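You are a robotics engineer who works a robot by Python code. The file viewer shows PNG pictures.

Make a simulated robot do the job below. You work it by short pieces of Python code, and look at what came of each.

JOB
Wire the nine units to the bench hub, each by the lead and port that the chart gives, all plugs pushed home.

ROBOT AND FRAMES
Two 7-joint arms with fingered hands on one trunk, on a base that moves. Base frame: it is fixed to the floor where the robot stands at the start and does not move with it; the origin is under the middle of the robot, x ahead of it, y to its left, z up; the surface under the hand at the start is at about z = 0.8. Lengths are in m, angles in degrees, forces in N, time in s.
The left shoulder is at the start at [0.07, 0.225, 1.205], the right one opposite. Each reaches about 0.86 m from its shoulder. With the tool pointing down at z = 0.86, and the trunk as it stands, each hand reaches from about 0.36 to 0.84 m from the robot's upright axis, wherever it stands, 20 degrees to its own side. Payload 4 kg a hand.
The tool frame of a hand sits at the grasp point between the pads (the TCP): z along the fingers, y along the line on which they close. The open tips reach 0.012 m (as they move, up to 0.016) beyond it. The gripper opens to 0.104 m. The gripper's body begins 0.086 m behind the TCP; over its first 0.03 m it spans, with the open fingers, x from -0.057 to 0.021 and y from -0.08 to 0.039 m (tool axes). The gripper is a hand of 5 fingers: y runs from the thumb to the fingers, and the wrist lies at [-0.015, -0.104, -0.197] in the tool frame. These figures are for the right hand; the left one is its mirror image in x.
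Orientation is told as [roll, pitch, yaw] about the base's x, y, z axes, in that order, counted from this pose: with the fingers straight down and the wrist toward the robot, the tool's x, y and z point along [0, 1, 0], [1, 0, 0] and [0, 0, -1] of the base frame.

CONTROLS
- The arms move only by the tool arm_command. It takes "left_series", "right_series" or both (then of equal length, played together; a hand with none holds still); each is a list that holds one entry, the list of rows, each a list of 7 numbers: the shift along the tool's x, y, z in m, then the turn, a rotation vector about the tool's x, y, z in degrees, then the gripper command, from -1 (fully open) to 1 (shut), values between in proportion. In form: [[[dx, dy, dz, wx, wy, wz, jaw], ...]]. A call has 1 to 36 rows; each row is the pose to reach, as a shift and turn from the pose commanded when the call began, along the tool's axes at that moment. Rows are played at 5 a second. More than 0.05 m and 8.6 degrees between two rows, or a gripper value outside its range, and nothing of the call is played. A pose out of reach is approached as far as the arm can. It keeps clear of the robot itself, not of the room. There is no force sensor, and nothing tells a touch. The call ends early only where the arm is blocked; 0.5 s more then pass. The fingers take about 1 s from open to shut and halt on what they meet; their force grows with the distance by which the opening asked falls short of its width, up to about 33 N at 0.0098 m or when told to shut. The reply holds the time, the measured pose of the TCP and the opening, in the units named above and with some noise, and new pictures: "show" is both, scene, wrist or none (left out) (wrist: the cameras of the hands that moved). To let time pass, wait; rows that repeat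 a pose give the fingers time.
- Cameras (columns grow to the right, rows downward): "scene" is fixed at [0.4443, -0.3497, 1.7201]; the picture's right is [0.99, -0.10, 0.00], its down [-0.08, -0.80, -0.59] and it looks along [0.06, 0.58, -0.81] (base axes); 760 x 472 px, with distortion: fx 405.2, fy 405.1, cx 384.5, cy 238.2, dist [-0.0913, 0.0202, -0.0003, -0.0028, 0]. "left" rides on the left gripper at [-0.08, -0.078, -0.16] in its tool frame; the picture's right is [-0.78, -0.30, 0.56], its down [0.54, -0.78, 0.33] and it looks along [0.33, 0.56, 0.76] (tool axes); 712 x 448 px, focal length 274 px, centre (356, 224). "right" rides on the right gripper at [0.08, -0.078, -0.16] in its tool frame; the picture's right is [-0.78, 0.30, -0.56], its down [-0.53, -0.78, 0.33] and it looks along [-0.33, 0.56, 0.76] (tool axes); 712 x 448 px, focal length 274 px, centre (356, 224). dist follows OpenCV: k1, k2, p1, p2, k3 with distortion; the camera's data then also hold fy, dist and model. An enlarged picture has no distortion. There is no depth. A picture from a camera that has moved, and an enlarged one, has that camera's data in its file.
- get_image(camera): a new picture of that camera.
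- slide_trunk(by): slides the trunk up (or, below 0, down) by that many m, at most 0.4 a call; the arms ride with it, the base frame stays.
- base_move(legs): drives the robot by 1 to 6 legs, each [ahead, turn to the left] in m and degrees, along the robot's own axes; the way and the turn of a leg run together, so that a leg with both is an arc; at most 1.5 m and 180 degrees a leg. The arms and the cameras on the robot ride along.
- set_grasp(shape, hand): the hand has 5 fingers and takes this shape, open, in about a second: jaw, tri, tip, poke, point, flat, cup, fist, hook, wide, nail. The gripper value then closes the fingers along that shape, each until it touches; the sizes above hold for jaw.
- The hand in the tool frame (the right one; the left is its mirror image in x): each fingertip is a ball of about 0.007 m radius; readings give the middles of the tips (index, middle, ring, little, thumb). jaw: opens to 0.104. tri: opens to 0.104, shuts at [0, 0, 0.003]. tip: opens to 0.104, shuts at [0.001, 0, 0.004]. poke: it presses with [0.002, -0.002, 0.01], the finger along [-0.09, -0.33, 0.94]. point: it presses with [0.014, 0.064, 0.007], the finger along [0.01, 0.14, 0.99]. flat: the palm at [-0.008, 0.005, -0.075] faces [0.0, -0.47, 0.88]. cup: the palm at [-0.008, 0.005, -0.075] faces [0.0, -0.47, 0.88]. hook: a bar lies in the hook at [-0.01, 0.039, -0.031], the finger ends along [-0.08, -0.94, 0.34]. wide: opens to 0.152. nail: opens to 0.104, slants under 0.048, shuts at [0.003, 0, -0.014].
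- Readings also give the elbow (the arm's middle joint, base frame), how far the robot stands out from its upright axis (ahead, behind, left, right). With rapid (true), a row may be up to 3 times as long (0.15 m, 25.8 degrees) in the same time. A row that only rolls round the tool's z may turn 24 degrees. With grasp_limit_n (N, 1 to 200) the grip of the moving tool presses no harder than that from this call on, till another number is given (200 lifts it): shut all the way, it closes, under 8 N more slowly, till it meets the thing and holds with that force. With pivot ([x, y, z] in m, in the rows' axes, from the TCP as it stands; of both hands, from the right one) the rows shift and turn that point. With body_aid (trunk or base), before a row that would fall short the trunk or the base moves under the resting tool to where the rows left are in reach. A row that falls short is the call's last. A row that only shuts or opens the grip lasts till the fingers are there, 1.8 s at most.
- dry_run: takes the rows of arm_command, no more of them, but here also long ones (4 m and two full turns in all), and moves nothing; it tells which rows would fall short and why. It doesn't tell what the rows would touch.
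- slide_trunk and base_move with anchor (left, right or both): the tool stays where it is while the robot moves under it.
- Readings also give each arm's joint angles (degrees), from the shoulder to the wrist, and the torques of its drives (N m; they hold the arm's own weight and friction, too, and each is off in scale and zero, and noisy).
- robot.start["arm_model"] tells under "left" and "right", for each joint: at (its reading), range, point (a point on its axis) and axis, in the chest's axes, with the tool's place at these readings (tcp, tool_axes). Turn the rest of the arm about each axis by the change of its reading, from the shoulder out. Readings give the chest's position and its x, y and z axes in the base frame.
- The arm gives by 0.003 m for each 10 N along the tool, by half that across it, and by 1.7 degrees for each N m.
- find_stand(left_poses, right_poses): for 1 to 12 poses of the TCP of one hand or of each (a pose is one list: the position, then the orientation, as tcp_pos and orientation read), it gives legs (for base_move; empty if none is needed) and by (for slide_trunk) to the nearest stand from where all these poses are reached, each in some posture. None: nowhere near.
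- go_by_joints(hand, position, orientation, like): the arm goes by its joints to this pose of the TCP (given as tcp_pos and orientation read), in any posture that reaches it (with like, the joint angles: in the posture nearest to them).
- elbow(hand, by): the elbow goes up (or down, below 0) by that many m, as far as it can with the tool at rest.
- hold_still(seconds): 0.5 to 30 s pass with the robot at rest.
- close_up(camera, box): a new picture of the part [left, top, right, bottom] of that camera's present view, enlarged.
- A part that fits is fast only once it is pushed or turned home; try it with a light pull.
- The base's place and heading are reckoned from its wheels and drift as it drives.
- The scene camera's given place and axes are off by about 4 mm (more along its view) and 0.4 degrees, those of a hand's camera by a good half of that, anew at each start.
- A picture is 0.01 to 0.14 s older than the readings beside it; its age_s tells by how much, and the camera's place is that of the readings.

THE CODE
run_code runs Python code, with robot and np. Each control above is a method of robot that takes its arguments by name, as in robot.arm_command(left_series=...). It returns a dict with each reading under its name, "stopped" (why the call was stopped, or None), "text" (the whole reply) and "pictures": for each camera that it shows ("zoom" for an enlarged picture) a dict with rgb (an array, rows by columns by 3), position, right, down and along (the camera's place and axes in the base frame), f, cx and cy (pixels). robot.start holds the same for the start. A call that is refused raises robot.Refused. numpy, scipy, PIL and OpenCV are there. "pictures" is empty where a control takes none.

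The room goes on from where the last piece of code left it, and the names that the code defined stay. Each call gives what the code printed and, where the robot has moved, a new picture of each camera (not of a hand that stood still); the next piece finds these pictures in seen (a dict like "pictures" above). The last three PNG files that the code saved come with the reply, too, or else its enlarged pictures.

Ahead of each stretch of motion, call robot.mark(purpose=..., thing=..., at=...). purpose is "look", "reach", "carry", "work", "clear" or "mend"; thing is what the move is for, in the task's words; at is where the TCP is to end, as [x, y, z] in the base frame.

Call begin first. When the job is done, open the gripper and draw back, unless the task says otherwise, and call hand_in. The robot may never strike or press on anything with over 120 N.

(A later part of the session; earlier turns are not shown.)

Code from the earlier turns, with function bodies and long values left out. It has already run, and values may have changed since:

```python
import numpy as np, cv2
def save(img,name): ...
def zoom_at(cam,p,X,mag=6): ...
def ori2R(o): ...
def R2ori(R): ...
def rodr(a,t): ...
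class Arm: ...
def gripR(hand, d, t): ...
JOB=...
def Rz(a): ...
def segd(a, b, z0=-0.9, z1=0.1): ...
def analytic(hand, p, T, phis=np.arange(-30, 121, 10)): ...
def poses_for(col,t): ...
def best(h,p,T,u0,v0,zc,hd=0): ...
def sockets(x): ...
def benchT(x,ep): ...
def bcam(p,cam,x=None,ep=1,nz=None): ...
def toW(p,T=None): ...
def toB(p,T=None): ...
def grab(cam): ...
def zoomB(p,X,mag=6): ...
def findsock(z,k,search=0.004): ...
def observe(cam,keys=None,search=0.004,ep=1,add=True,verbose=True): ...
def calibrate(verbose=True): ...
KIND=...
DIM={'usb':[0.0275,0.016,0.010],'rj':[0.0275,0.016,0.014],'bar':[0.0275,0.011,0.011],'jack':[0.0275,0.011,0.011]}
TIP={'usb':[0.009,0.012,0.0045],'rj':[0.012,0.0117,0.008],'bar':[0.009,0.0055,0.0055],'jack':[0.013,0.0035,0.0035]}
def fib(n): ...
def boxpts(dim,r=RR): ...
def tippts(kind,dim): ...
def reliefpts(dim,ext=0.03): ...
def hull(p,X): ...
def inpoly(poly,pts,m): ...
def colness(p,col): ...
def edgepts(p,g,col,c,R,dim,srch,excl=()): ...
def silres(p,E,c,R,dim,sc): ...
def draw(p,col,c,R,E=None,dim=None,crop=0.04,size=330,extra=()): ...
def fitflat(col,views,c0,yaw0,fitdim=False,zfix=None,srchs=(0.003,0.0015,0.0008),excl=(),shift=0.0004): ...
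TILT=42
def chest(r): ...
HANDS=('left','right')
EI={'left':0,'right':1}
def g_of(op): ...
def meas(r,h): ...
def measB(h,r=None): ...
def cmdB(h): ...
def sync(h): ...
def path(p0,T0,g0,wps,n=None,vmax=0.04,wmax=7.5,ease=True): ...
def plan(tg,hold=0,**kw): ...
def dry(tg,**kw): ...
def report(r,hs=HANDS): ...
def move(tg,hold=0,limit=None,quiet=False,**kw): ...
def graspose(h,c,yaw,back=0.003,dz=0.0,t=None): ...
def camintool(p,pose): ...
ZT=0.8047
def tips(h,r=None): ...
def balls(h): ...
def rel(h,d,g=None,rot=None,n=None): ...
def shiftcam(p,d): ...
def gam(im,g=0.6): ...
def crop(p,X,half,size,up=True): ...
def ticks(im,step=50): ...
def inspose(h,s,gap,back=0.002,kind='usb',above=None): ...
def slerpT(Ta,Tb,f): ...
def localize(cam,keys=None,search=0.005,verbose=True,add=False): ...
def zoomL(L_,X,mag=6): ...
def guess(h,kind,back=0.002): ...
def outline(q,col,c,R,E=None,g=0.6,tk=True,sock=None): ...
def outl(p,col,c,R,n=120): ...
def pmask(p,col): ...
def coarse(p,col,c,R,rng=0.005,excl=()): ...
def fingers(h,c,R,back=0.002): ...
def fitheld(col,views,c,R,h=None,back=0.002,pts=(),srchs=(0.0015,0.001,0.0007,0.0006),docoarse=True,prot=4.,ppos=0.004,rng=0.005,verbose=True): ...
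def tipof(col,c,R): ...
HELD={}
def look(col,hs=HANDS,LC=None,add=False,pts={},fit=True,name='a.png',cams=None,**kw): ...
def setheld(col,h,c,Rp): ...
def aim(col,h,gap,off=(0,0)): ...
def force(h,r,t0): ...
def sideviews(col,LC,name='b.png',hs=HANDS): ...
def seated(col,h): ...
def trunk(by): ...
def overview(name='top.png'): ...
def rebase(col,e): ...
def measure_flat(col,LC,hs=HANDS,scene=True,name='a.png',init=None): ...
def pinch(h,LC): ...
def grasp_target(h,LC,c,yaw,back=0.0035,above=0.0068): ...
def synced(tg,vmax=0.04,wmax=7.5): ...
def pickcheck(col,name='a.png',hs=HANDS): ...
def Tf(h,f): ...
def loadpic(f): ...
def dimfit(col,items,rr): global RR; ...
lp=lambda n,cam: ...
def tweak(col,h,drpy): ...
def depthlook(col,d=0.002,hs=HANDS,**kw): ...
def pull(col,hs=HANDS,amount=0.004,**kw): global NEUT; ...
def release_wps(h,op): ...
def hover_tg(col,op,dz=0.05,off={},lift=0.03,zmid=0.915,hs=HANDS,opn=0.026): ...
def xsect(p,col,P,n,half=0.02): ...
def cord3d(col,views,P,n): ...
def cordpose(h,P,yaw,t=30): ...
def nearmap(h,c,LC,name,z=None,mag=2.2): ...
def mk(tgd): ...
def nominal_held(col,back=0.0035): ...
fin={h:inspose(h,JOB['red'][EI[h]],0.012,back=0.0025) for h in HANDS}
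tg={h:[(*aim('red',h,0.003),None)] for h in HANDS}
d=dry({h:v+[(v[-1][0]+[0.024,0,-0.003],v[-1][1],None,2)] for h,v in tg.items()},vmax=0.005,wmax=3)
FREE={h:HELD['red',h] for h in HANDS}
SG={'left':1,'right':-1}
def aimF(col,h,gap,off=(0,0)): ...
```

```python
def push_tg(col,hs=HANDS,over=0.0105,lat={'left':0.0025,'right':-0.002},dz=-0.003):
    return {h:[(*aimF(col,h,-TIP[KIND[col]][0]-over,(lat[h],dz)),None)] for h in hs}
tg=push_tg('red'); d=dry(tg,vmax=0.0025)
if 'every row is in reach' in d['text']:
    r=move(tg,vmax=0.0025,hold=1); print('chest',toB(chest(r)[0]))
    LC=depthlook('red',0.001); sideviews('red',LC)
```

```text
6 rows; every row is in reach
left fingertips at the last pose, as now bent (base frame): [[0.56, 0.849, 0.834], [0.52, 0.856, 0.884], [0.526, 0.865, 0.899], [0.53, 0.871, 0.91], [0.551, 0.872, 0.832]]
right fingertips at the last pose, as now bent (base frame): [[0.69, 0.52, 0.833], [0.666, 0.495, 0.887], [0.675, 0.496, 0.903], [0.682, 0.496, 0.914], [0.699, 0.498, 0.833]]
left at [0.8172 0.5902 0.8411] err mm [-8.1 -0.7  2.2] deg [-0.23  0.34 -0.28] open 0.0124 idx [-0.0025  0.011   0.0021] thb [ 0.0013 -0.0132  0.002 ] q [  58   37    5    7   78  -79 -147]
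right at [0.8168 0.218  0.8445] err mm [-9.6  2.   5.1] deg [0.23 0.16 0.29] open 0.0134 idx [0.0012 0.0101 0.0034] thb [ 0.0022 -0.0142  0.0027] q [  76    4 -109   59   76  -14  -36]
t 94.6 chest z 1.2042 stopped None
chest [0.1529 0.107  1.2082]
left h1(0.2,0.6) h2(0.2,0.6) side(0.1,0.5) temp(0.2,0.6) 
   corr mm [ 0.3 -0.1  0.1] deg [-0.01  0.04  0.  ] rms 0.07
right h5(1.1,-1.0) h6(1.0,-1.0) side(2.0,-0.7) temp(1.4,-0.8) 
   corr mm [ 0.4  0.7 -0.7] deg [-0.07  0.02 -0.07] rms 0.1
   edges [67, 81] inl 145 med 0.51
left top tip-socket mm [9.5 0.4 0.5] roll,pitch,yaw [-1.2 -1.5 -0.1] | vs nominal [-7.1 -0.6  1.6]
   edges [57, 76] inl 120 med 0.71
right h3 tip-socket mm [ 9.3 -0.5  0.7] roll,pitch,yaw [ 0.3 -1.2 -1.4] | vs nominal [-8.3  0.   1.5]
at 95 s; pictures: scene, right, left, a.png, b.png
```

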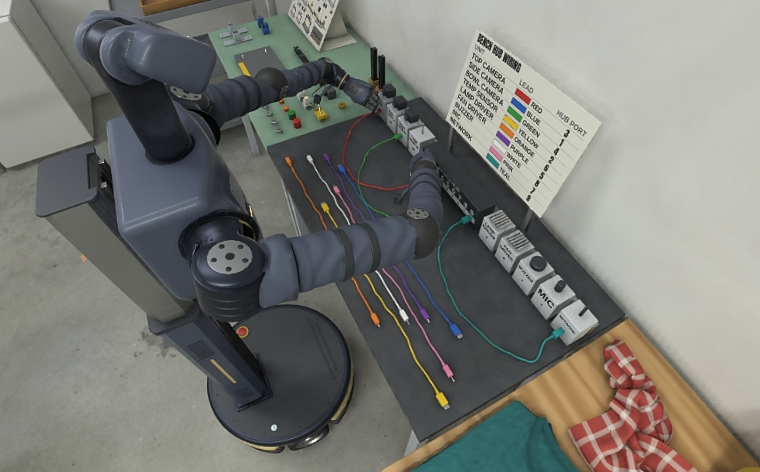

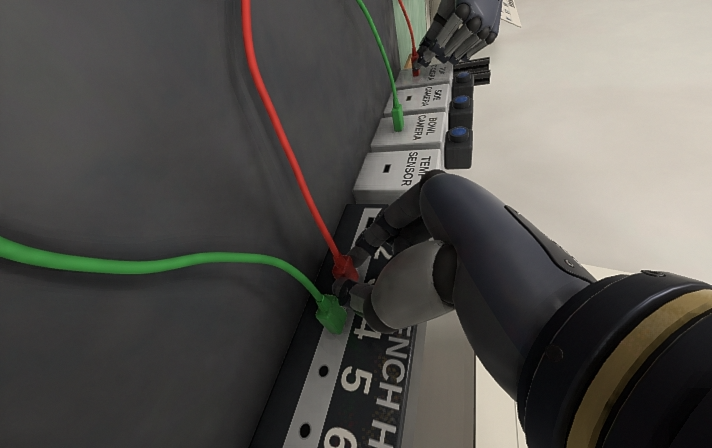

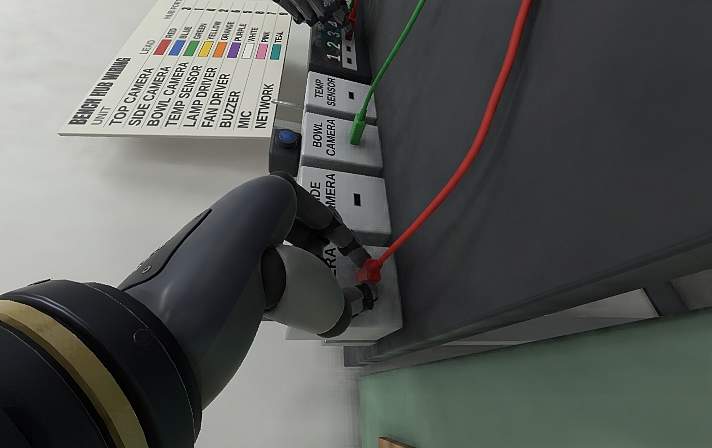

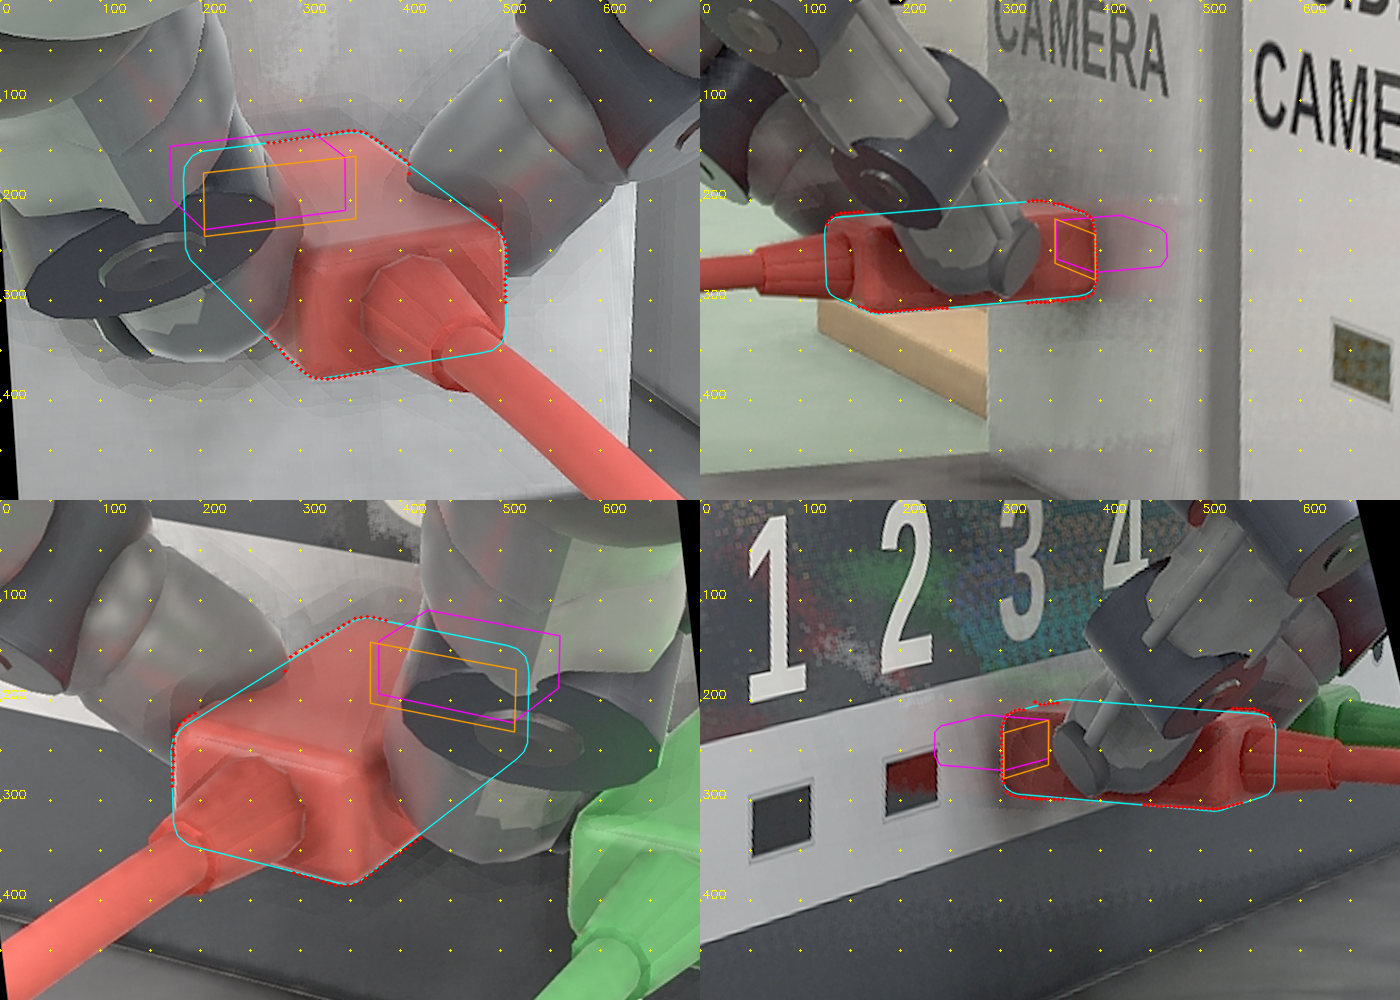

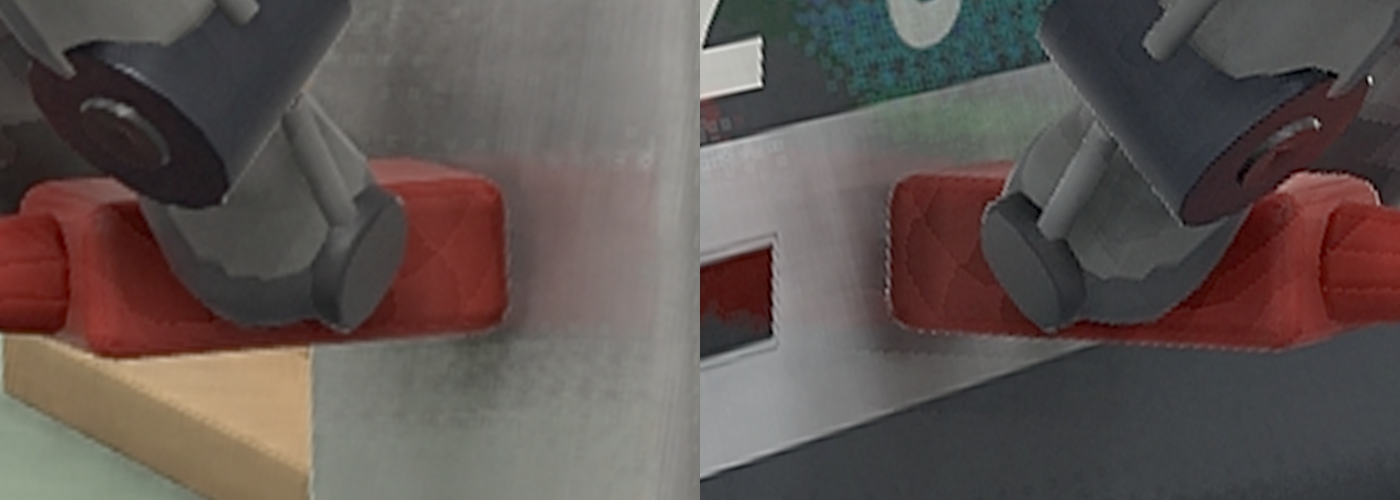

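```python
def pull(col,hs=HANDS,amount=0.0025,**kw):
    global NEUT
    NEUT={}
    for h in hs:
        a=measB(h)[0]+[-0.0016,0,0]; b=aimF(col,h,-TIP[KIND[col]][0])[0]; n=0.35*a+0.65*b; n[0]=0.6*a[0]+0.4*b[0]; NEUT[h]=(n,cmdB(h)[1])
    robot.mark(purpose='work',thing='light pull on the %s plugs'%col,at=list(toW(NEUT[hs[-1]][0])))
    r=move({h:[(NEUT[h][0],NEUT[h][1],None),(NEUT[h][0]+[-amount,0,0.0005],NEUT[h][1],None,1.5)] for h in hs},vmax=0.004,hold=1)
    LC=depthlook(col,0.0003,hs=hs,add=True,**kw); sideviews(col,LC,hs=hs); return LC
LC=pull('red'); overview()
```

```text
left at [0.814  0.5904 0.8413] err mm [ 1.3  1.3 -0.8] deg [-0.01  0.18  0.17] open 0.0119 idx [-0.0025  0.011   0.0021] thb [ 0.0034 -0.0133  0.0023] q [  46   37    8   27   81  -80 -138]
right at [0.8156 0.2167 0.8437] err mm [ 2.7 -1.3  0. ] deg [ 0.04  0.06 -0.02] open 0.0138 idx [0.0019 0.0096 0.0032] thb [-0.0013 -0.0134  0.002 ] q [  75    5 -106   63   64  -16  -28]
t 96.3 chest z 1.206 stopped None
left h1(1.3,-0.8) h2(1.5,-0.8) side(0.4,-0.5) temp(0.9,-0.7) 
   corr mm [-0.2  0.1 -0.3] deg [ 0.09 -0.06 -0.04] rms 0.12
right h5(0.6,0.1) h6(0.6,0.2) side(0.5,0.2) temp(0.6,0.2) 
   corr mm [-0.3  0.5 -0.3] deg [ 0.01 -0.01  0.  ] rms 0.17
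   edges [67, 80] inl 143 med 0.81
left top tip-socket mm [9.5 0.2 0.6] roll,pitch,yaw [ 0.5 -1.8 -0.3] | vs nominal [ 5.4  1.2 -1.7]
   edges [64, 73] inl 138 med 0.45
right h3 tip-socket mm [9.1 0.1 0.2] roll,pitch,yaw [-1.8  0.7  2.5] | vs nominal [ 5.  -3.  -2.4]
at 96 s; pictures: scene, a.png, b.png, top.png
```

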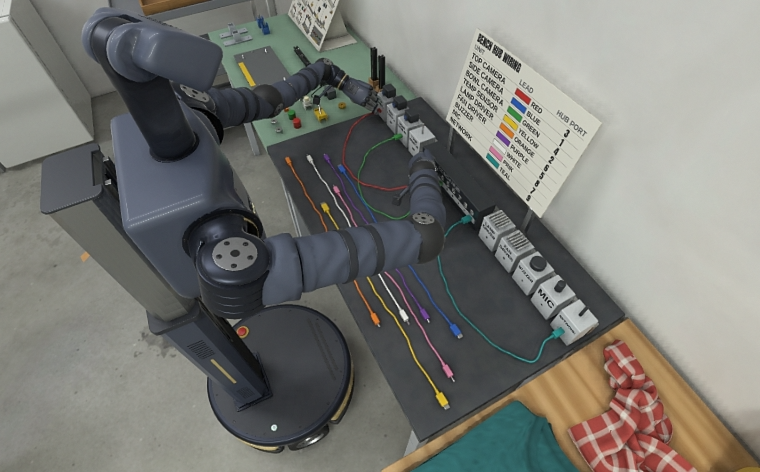

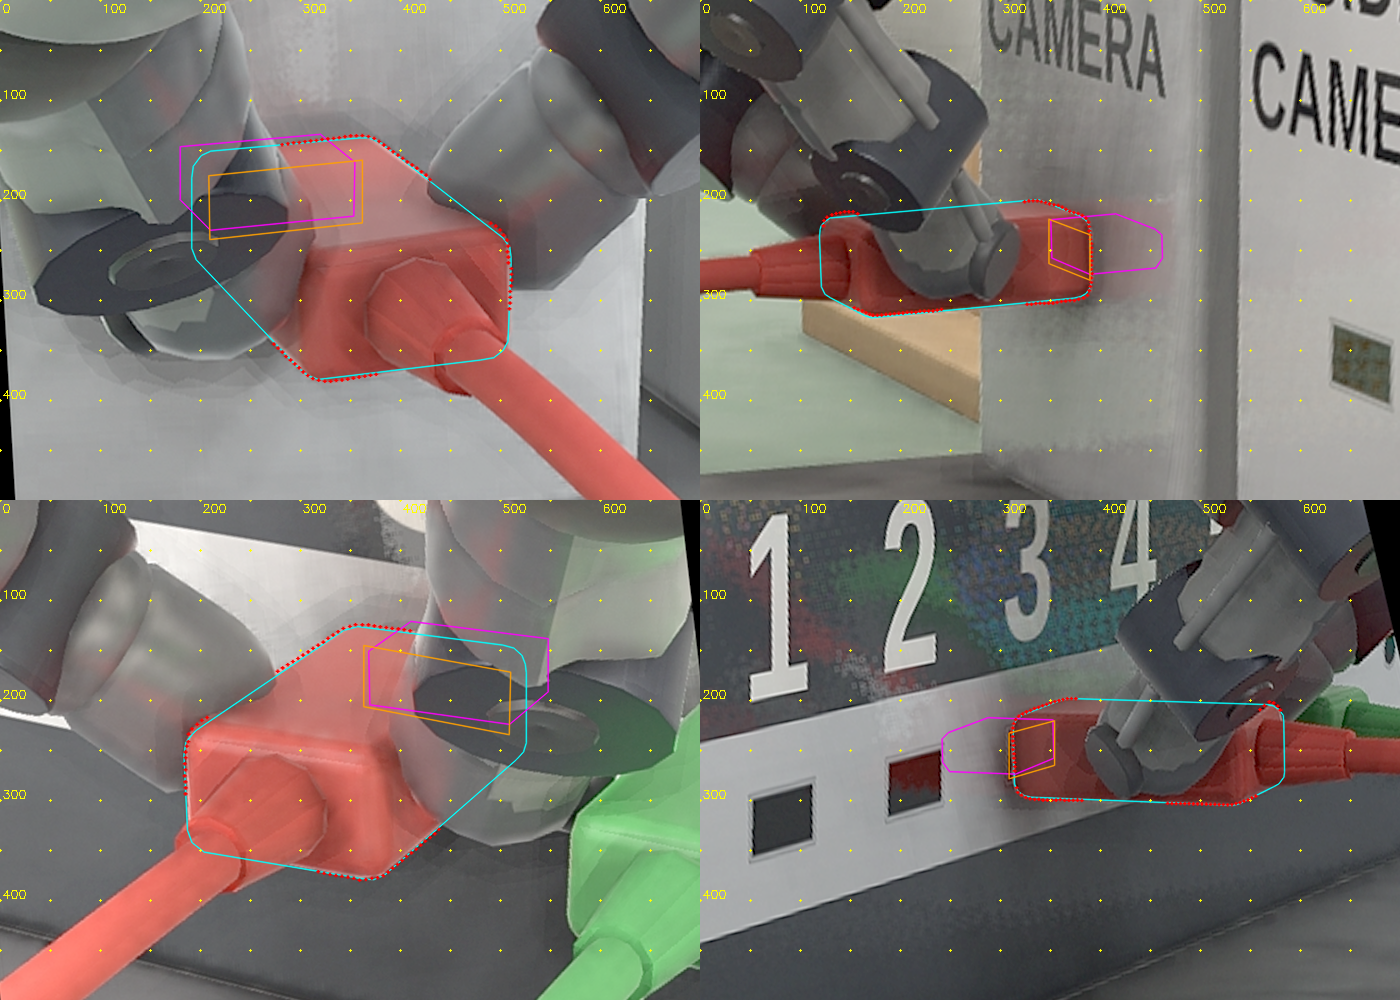

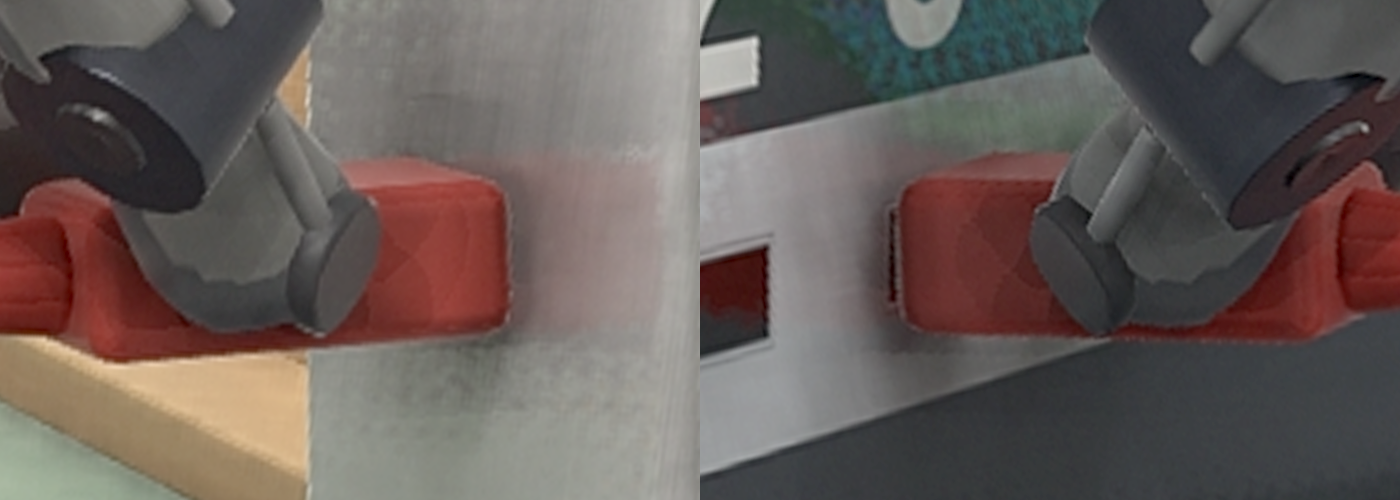

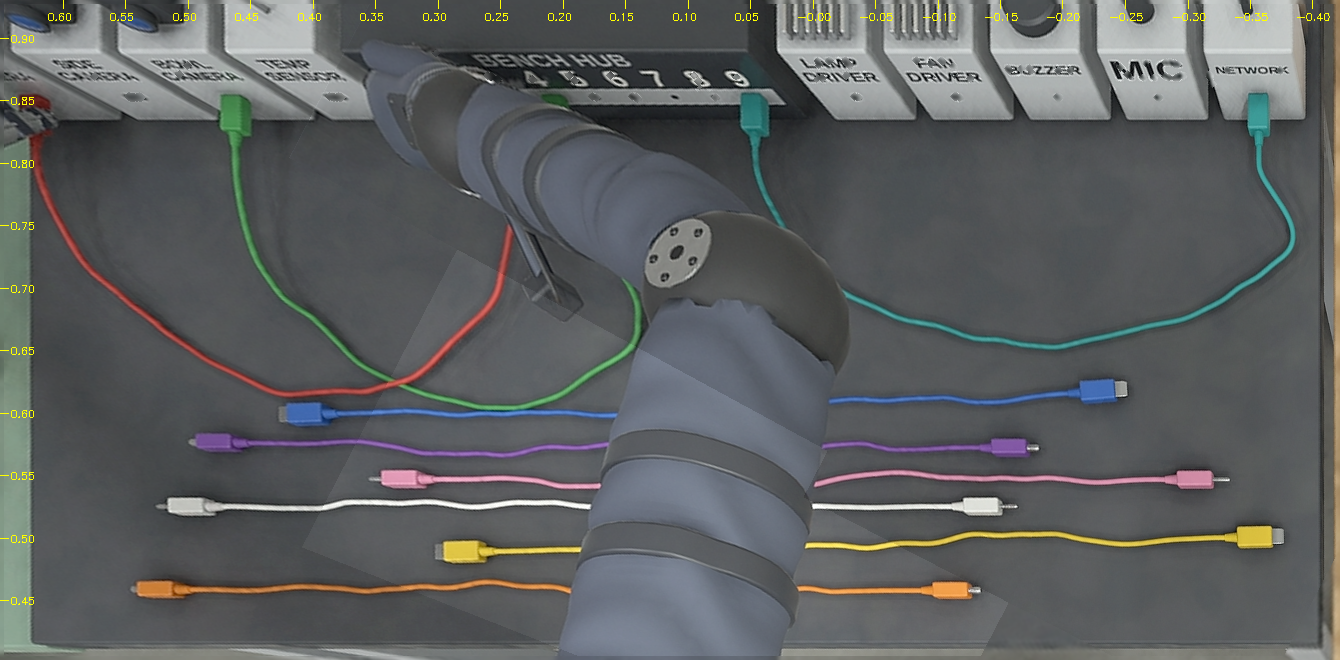

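```python
def release(col,op,shift={},hs=HANDS):
    robot.mark(purpose='clear',thing='%s lead'%col,at=list(toW(NEUT[hs[-1]][0]+[-0.013,0,0.03])))
    tg={}
    for h in hs:
        p,T=NEUT[h]; g=g_of(op[h] if isinstance(op,dict) else op); s=np.array([0,shift.get(h,0),0])
        tg[h]=[(p+[0.0025,0,-0.0005],T,1.,1),(p+[0.001,0,0]+s*0.4,T,g,1),(p+[0.0005,0,0]+s,T,g,1)]
    return move(tg,ease=False,quiet=True)
r=release('red',{'left':0.026,'right':0.021},{'right':0.0025})
tg=hover_tg('blue',0.022,dz=0.04,off={'left':np.array([0,0.03,0])},opn=0.024)
tg['left'][-1]=(*tg['left'][-1][:2],g_of(0.008),tg['left'][-1][3]); tg['left'][0]=(*tg['left'][0][:2],g_of(0.026),tg['left'][0][3])
d=dry(tg)
if 'every row is in reach' in d['text']:
    robot.mark(purpose='reach',thing='blue lead, both plugs',at=list(toW(rebase('blue',1)[0])))
    r=move(tg,hold=1); overview()
    LC={h:localize(h,add=True) for h in HANDS}
    FL=measure_flat('blue',LC,scene=False); nearmap('left',FL['left'][0]+[0,0.01,0],LC,'b.png')
```

```text
18 rows; every row is in reach
left fingertips at the last pose, as now bent (base frame): [[0.419, 0.633, 0.846], [0.412, 0.594, 0.896], [0.407, 0.6, 0.914], [0.404, 0.603, 0.925], [0.384, 0.62, 0.851]]
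right fingertips at the last pose, as now bent (base frame): [[0.673, 0.028, 0.847], [0.644, 0.054, 0.899], [0.645, 0.046, 0.916], [0.646, 0.04, 0.928], [0.644, 0.014, 0.849]]
left at [0.5981 0.4277 0.8543] err mm [-0.5  0.2  0.4] deg [0.07 0.21 0.09] open 0.0087 idx [-0.0014  0.0111  0.0028] thb [ 0.     -0.0117  0.0024] q [ -4  11 -11 125 -34 -86  -5]
right at [ 0.6159 -0.2236  0.8537] err mm [-0.7  1.  -0.3] deg [ 0.08  0.11 -0.28] open 0.0259 idx [-0.0001  0.0188  0.0039] thb [ 0.0005 -0.0188  0.0032] q [ 52  55 -86 122   6 -98  54]
t 101.7 chest z 1.2052 stopped None
left side(0.7,0.2) temp(0.6,0.2) 
   corr mm [ 0.1 -0.2 -0.1] deg [0.05 0.01 0.02] rms 0.05
right fan(0.3,-0.1) buz(0.4,-0.2) mic(0.5,-0.2) 
   corr mm [ 0.   0.2 -0.1] deg [-0.03  0.03 -0.01] rms 0.14
left blue own view [0.5989 0.4032 0.8089] yaw 90.6 vs scene [ 0.4  0.7 -0.5] [137]
right blue own view [ 0.6178 -0.229   0.8083] yaw -86.3 vs scene [ 1.1  0.6 -1.2] [136]
at 102 s; pictures: scene, right, left, top.png, a.png, b.png
```

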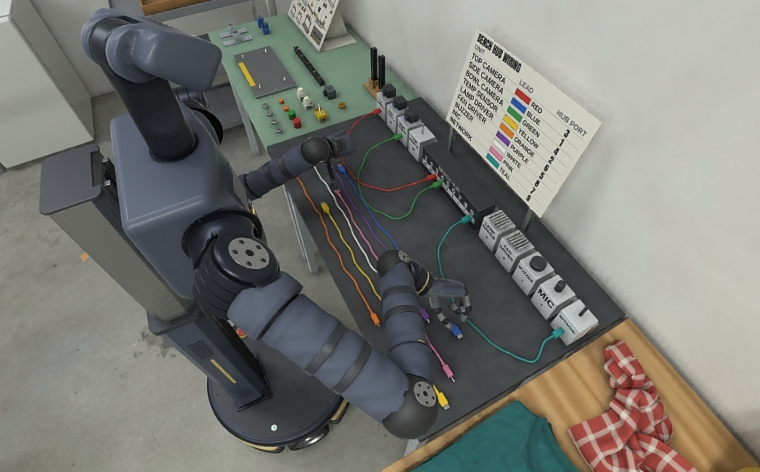

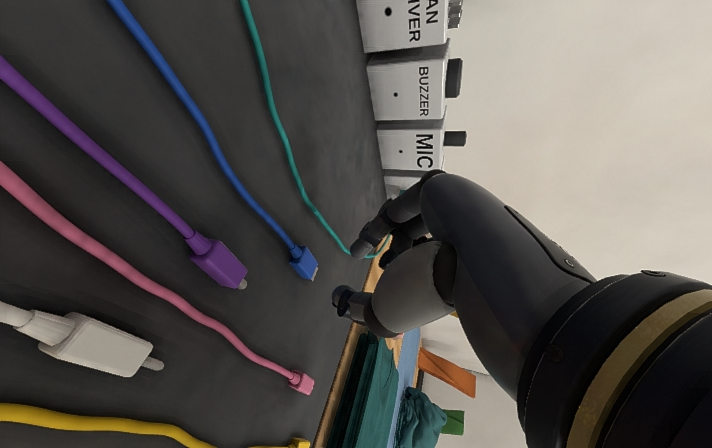

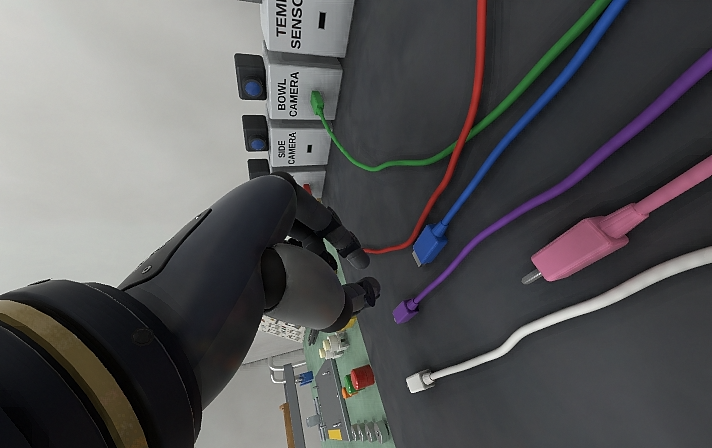

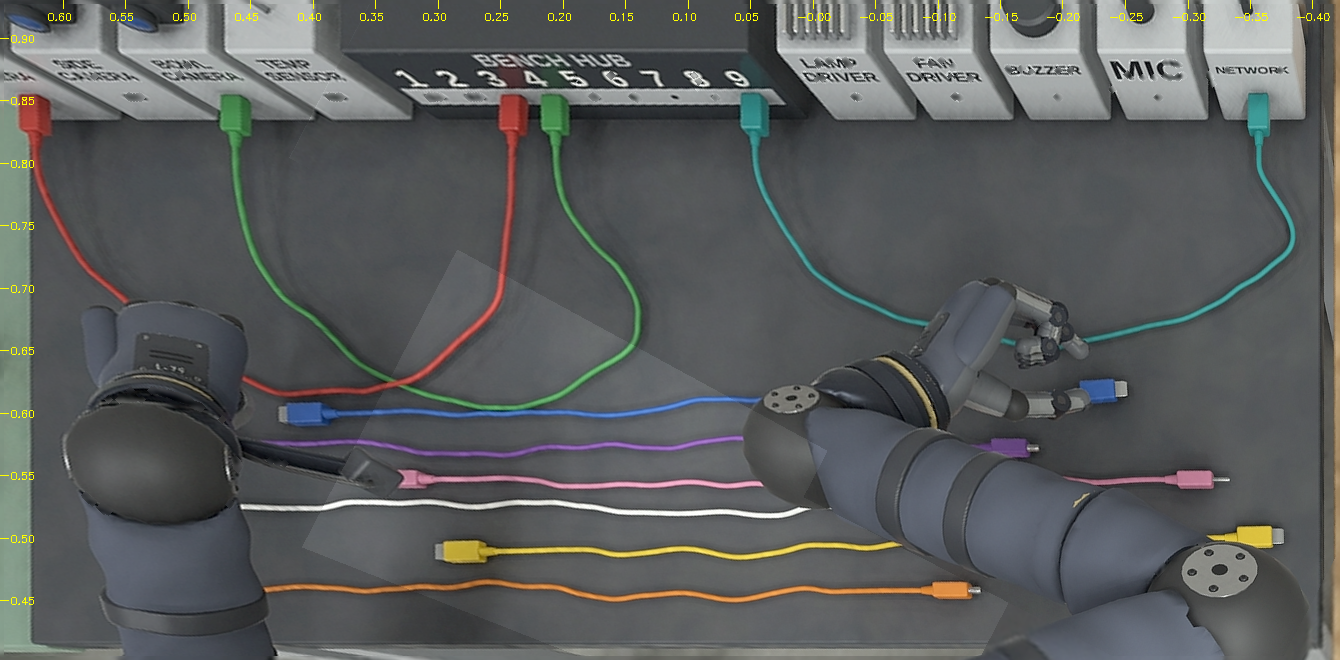

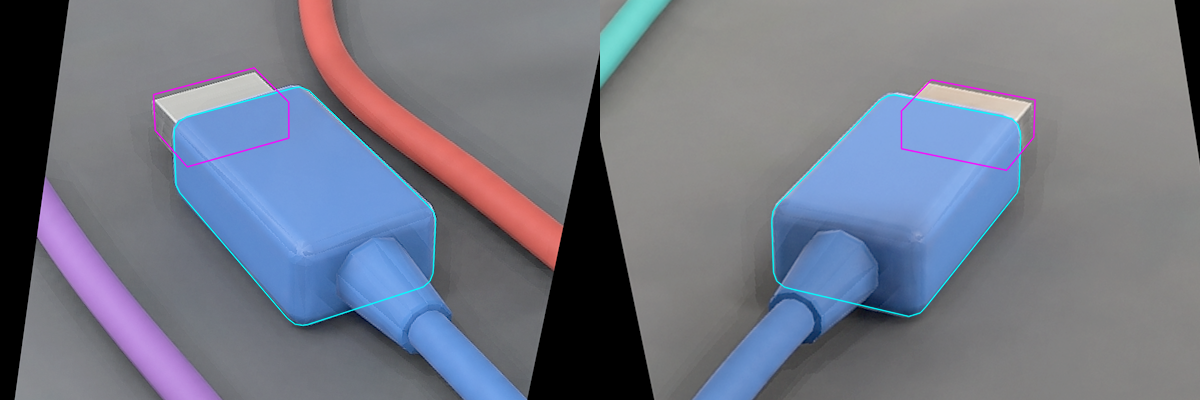

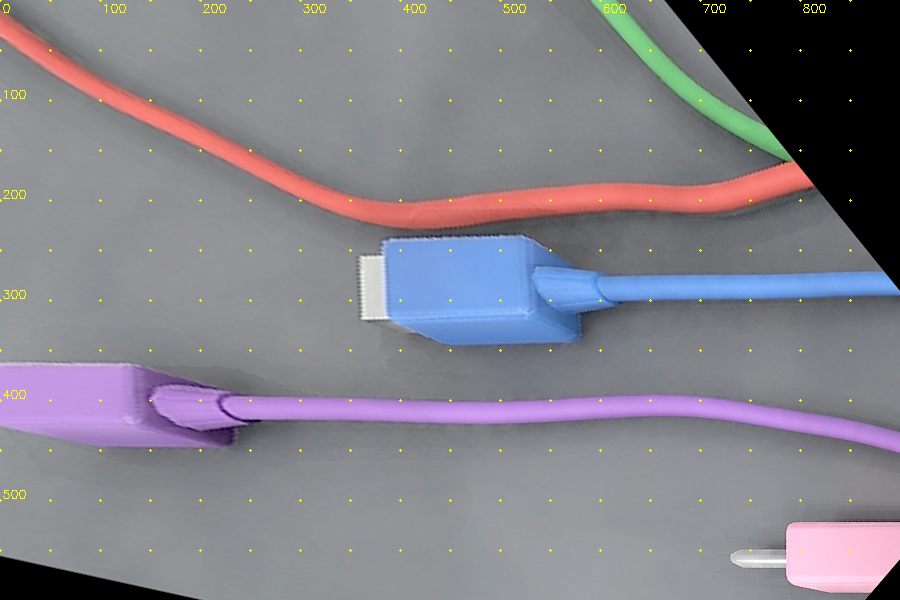

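```python
DIM_now=DIM['usb']
pR,TR=grasp_target('right',LC,FL['right'][0],-87,above=0.0076)
pL,TL=grasp_target('left',LC,*FL['left'],above=0.0076)
g0,g1=g_of(0.008),g_of(0.023); s=np.array([-0.0004,0.0385,0])
tg={'left':[(pL+s+[0,0,0.012],TL,g0),(pL+s+[0,0,0.0003],TL,g0,2.5),(pL+s+[0,0,0.0003],TL,g1,3),(pL+s*0.5+[0,0,0.0003],TL,g1,2.5),(pL+[0,0,0.0002],TL,g1,2.5)],
    'right':[(pR+[0,0,0.033],TR,g1),(pR+[0,0,0.026],TR,g1),(pR+[0,0,0.016],TR,g1),(pR+[0,0,0.007],TR,g1),(pR,TR,g1)]}
r=move(synced(tg,0.015),vmax=0.015,hold=1)
LC={h:localize(h) for h in HANDS}
def nearview(LC,name='b.png',hs=HANDS):
    ims=[gam(crop(zoomL(LC[h],pinch(h,LC),4.5),pinch(h,LC),0.04,(700,450))['rgb']) for h in hs]; save(np.hstack(ims),name)
nearview(LC)
FL=measure_flat('blue',LC,scene=False,init={h:(FL[h][0]*[1,1,0]+[0,0,ZT+0.0048],FL[h][1]) for h in HANDS})
for h in HANDS: print(h,((grasp_target(h,LC,*FL[h],above=0.0073)[0]-cmdB(h)[0])*1e3).round(1))
```

```text
left at [0.5978 0.3963 0.8151] err mm [-1.7  0.2 -0.4] deg [0.08 0.21 0.12] open 0.0239 idx [-0.0003  0.0177  0.0033] thb [-0.0001 -0.0197  0.0027] q [ -5  13 -19 119 -37 -85   4]
right at [ 0.6185 -0.2244  0.8162] err mm [-0.3 -0.2  0.3] deg [-0.03  0.1  -0.14] open 0.0237 idx [0.0001 0.0186 0.0043] thb [ 0.0003 -0.0204  0.0035] q [ 49  54 -88 117   2 -93  56]
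t 104.7 chest z 1.2054 stopped None
left temp(1.0,-0.4) 
   corr mm [-0.1 -0.3 -0.2] deg [ 0.09 -0.03  0.  ] rms 0.07
right fan(0.7,-0.4) buz(0.7,-0.4) mic(0.7,-0.4) 
   corr mm [0.3 0.2 0.3] deg [-0.04  0.03  0.03] rms 0.1
left blue own view [0.5981 0.4039 0.8085] yaw 90.9 vs scene [-0.7  0.7 -1. ] [118]
right blue own view [ 0.6174 -0.2286  0.8085] yaw -86.1 vs scene [-0.3  0.4 -1. ] [103]
left [ 0.1  1.8 -0.8]
right [-1.5  1.7 -1.1]
at 105 s; pictures: scene, right, left, b.png, a.png
```

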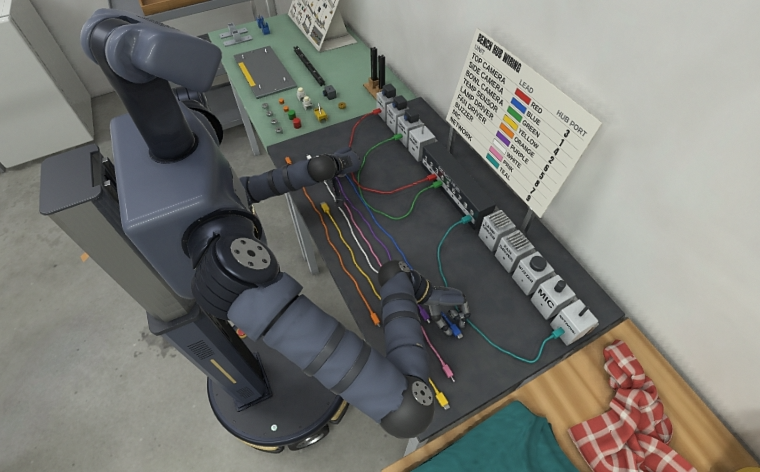

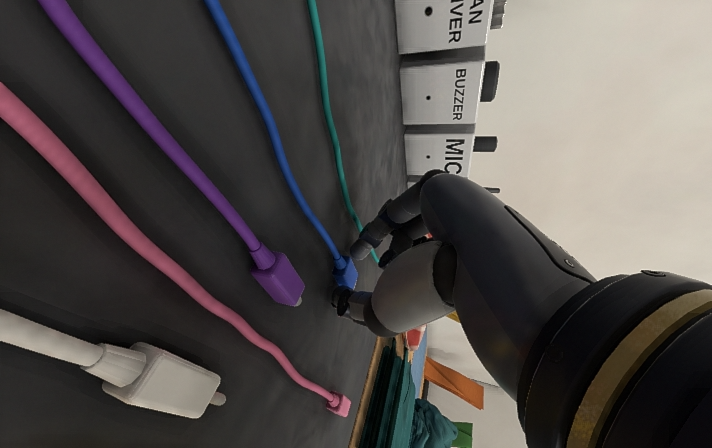

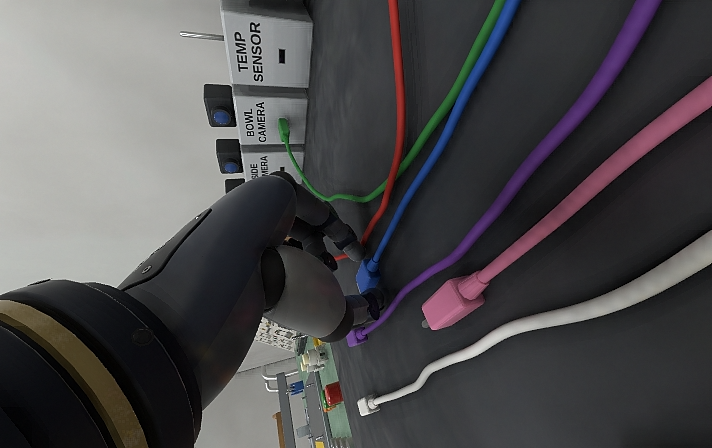

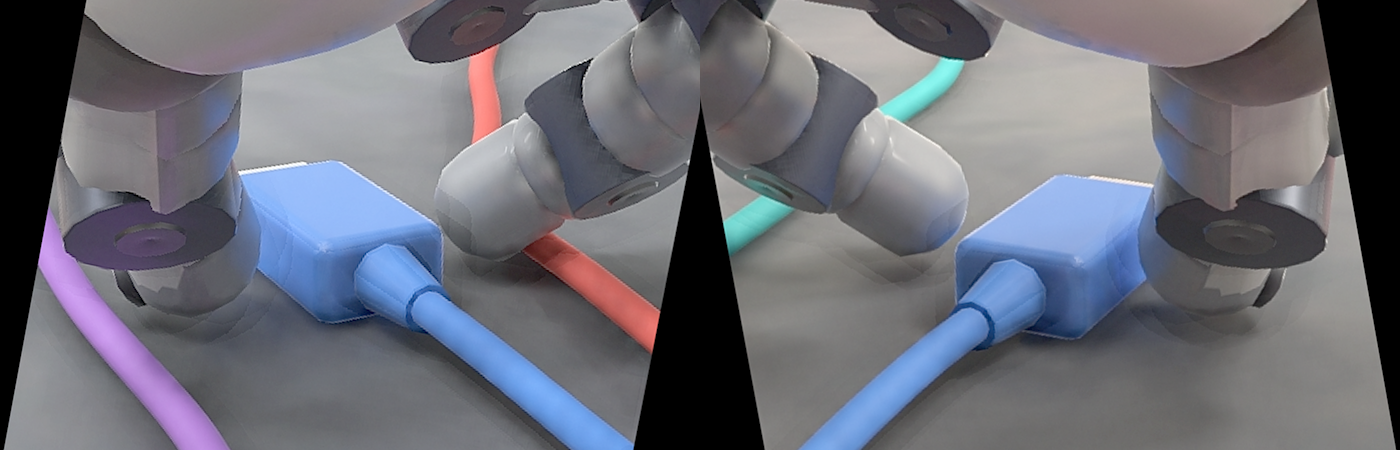

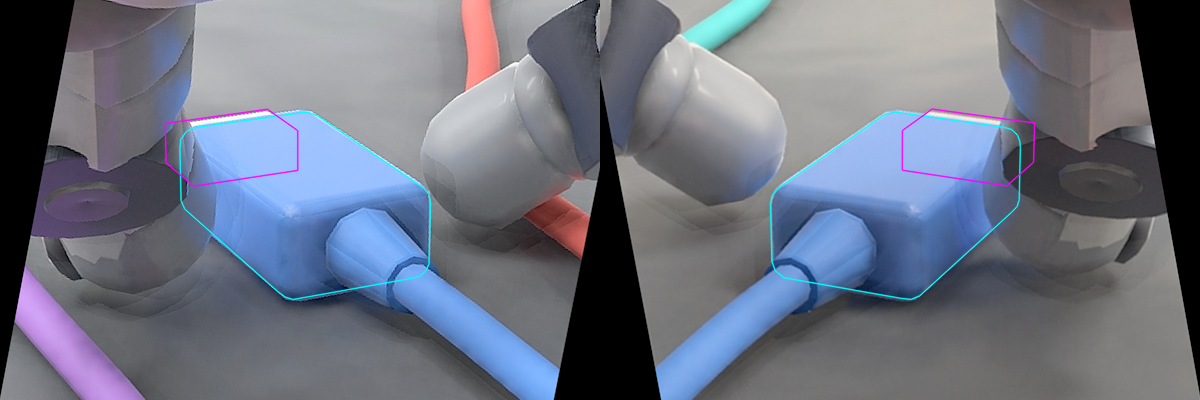

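```python
dd={'left':[0.0003,0.001,-0.0011],'right':[-0.0013,0.001,-0.0012]}
r=move({h:[rel(h,dd[h],g_of(0.0195),n=1),rel(h,dd[h],1.,n=1)] for h in HANDS},ease=False,hold=2,limit=22)
pickcheck('blue','b.png')
Ts={h:(cmdB(h)[1],gripR(h,[1,0,0],TILT)) for h in HANDS}
fin={h:inspose(h,JOB['blue'][EI[h]],0.013,back=0.0035) for h in HANDS}
for h in HANDS: fin[h]=(fin[h][0]+[0,0,0.0012],fin[h][1])
print(fin['left'][0],fin['right'][0])
```

```text
left at [0.6002 0.3972 0.8148] err mm [0.4 0.1 0.4] deg [-0.02  0.    0.02] open 0.0164 idx [-0.0014  0.0116  0.003 ] thb [ 0.0006 -0.0125  0.0021] q [ -5  13 -19 119 -37 -85   4]
right at [ 0.6178 -0.2229  0.8155] err mm [0.3 0.2 0.8] deg [-0.12 -0.1  -0.14] open 0.0103 idx [0.0011 0.0124 0.003 ] thb [-0.0003 -0.012   0.0026] q [ 48  54 -88 117   2 -93  56]
t 106.1 chest z 1.2054 stopped None
[0.794  0.5113 0.8418] [0.794  0.2782 0.8418]
at 106 s; pictures: scene, right, left, b.png
```

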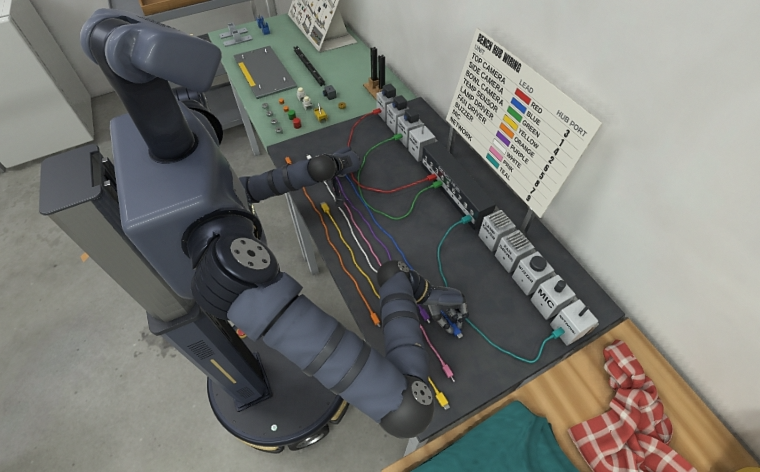

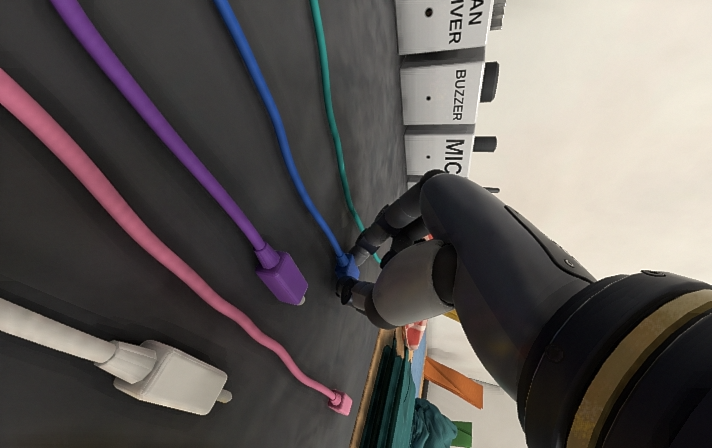

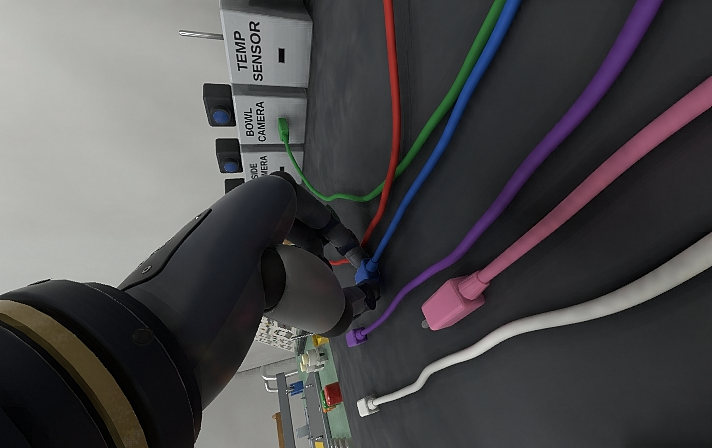

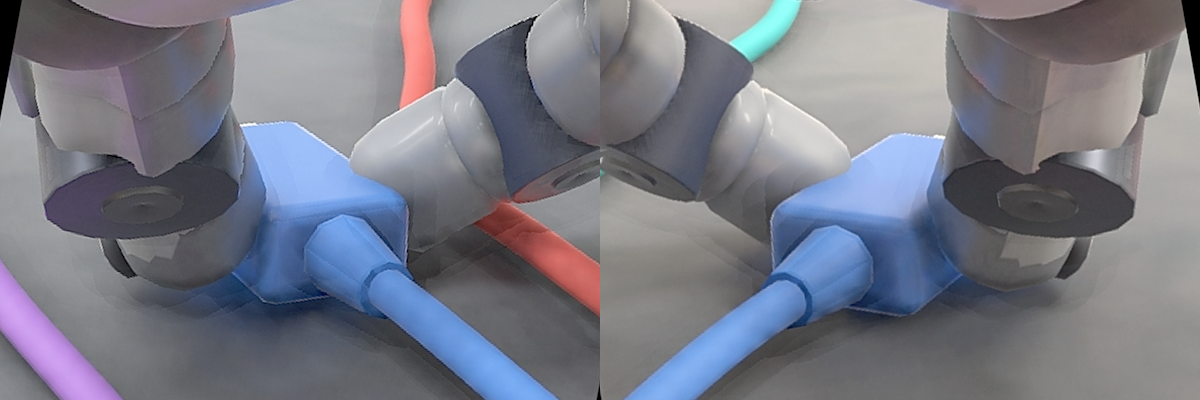

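```python
pl,pr=cmdB('left')[0],cmdB('right')[0]
tg=mk({'left':[(pl+[0,-0.003,0.018],Tf('left',0),None,1.5),([0.625,0.435,0.895],Tf('left',0.1),None),([0.73,0.555,0.893],Tf('left',0.3),None),([0.765,0.535,0.868],Tf('left',0.65),None),(fin['left'][0]+[-0.011,0.004,0.008],Tf('left',0.92),None),(*fin['left'],None,1.5)],
    'right':[(pr+[0,0.003,0.018],Tf('right',0),None,1.5),([0.64,-0.17,0.895],Tf('right',0.1),None),([0.725,-0.03,0.895],Tf('right',0.25),None),([0.748,0.165,0.885],Tf('right',0.58),None),(fin['right'][0]+[-0.012,-0.005,0.016],Tf('right',0.92),None),(*fin['right'],None,1.5)]})
tg=synced(tg,0.036,7)
d=dry({h:v+[(v[-1][0]+[0.035,0,-0.003],v[-1][1],None,2)] for h,v in tg.items()},vmax=0.036,wmax=7)
if 'every row is in reach' in d['text']:
    robot.mark(purpose='carry',thing='blue lead to SIDE CAMERA and hub port 1',at=list(toW(fin['right'][0])))
    r=move(tg,vmax=0.036,wmax=7,hold=2)
    nominal_held('blue',0.005); LC=look('blue',add=True)
```

```text
23 rows; every row is in reach
left fingertips at the last pose, as now bent (base frame): [[0.592, 0.776, 0.832], [0.555, 0.777, 0.883], [0.561, 0.784, 0.898], [0.566, 0.786, 0.91], [0.583, 0.799, 0.833]]
right fingertips at the last pose, as now bent (base frame): [[0.67, 0.581, 0.831], [0.648, 0.556, 0.879], [0.655, 0.555, 0.896], [0.659, 0.556, 0.908], [0.678, 0.559, 0.833]]
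left at [0.7931 0.5112 0.8408] err mm [-0.9 -0.1 -0.9] deg [-0.02  0.   -0.04] open 0.0151 idx [-0.0025  0.0117  0.0039] thb [-0.0011 -0.0131  0.0019] q [  29   45  -14   64   94  -64 -124]
right at [0.7935 0.2771 0.8424] err mm [-0.5 -1.   0.6] deg [-0.12  0.    0.06] open 0.0111 idx [0.0012 0.0134 0.0043] thb [ 0.0021 -0.013   0.0025] q [ 67  -2 -95  60  41 -27 -19]
t 111.3 chest z 1.2036 stopped None
left h1(-0.7,1.3) h2(-0.6,1.3) lamp(0.0,1.9) fan(0.3,1.5) buz(0.6,1.5) temp(-0.8,1.2) 
   corr mm [0.9 0.7 0. ] deg [ 0.05  0.08 -0.  ] rms 0.69
right h2(-0.2,-0.3) side(-1.2,-0.1) 
   corr mm [ 0.2 -0.1 -0.3] deg [ 0.06  0.02 -0.05] rms 0.12
   edges [61, 71] inl 130 med 0.43
left side tip-socket mm [-13.5  -1.3  -1.3] roll,pitch,yaw [ 4.6 -0.1 -1.4] | vs nominal [ 1.  -0.7 -2.5]
   edges [56, 72] inl 123 med 0.7
right h1 tip-socket mm [-15.2  -0.6  -1.1] roll,pitch,yaw [-1.7 -0.3 -1.8] | vs nominal [-0.7  0.2 -2.4]
at 111 s; pictures: scene, right, left, a.png
```

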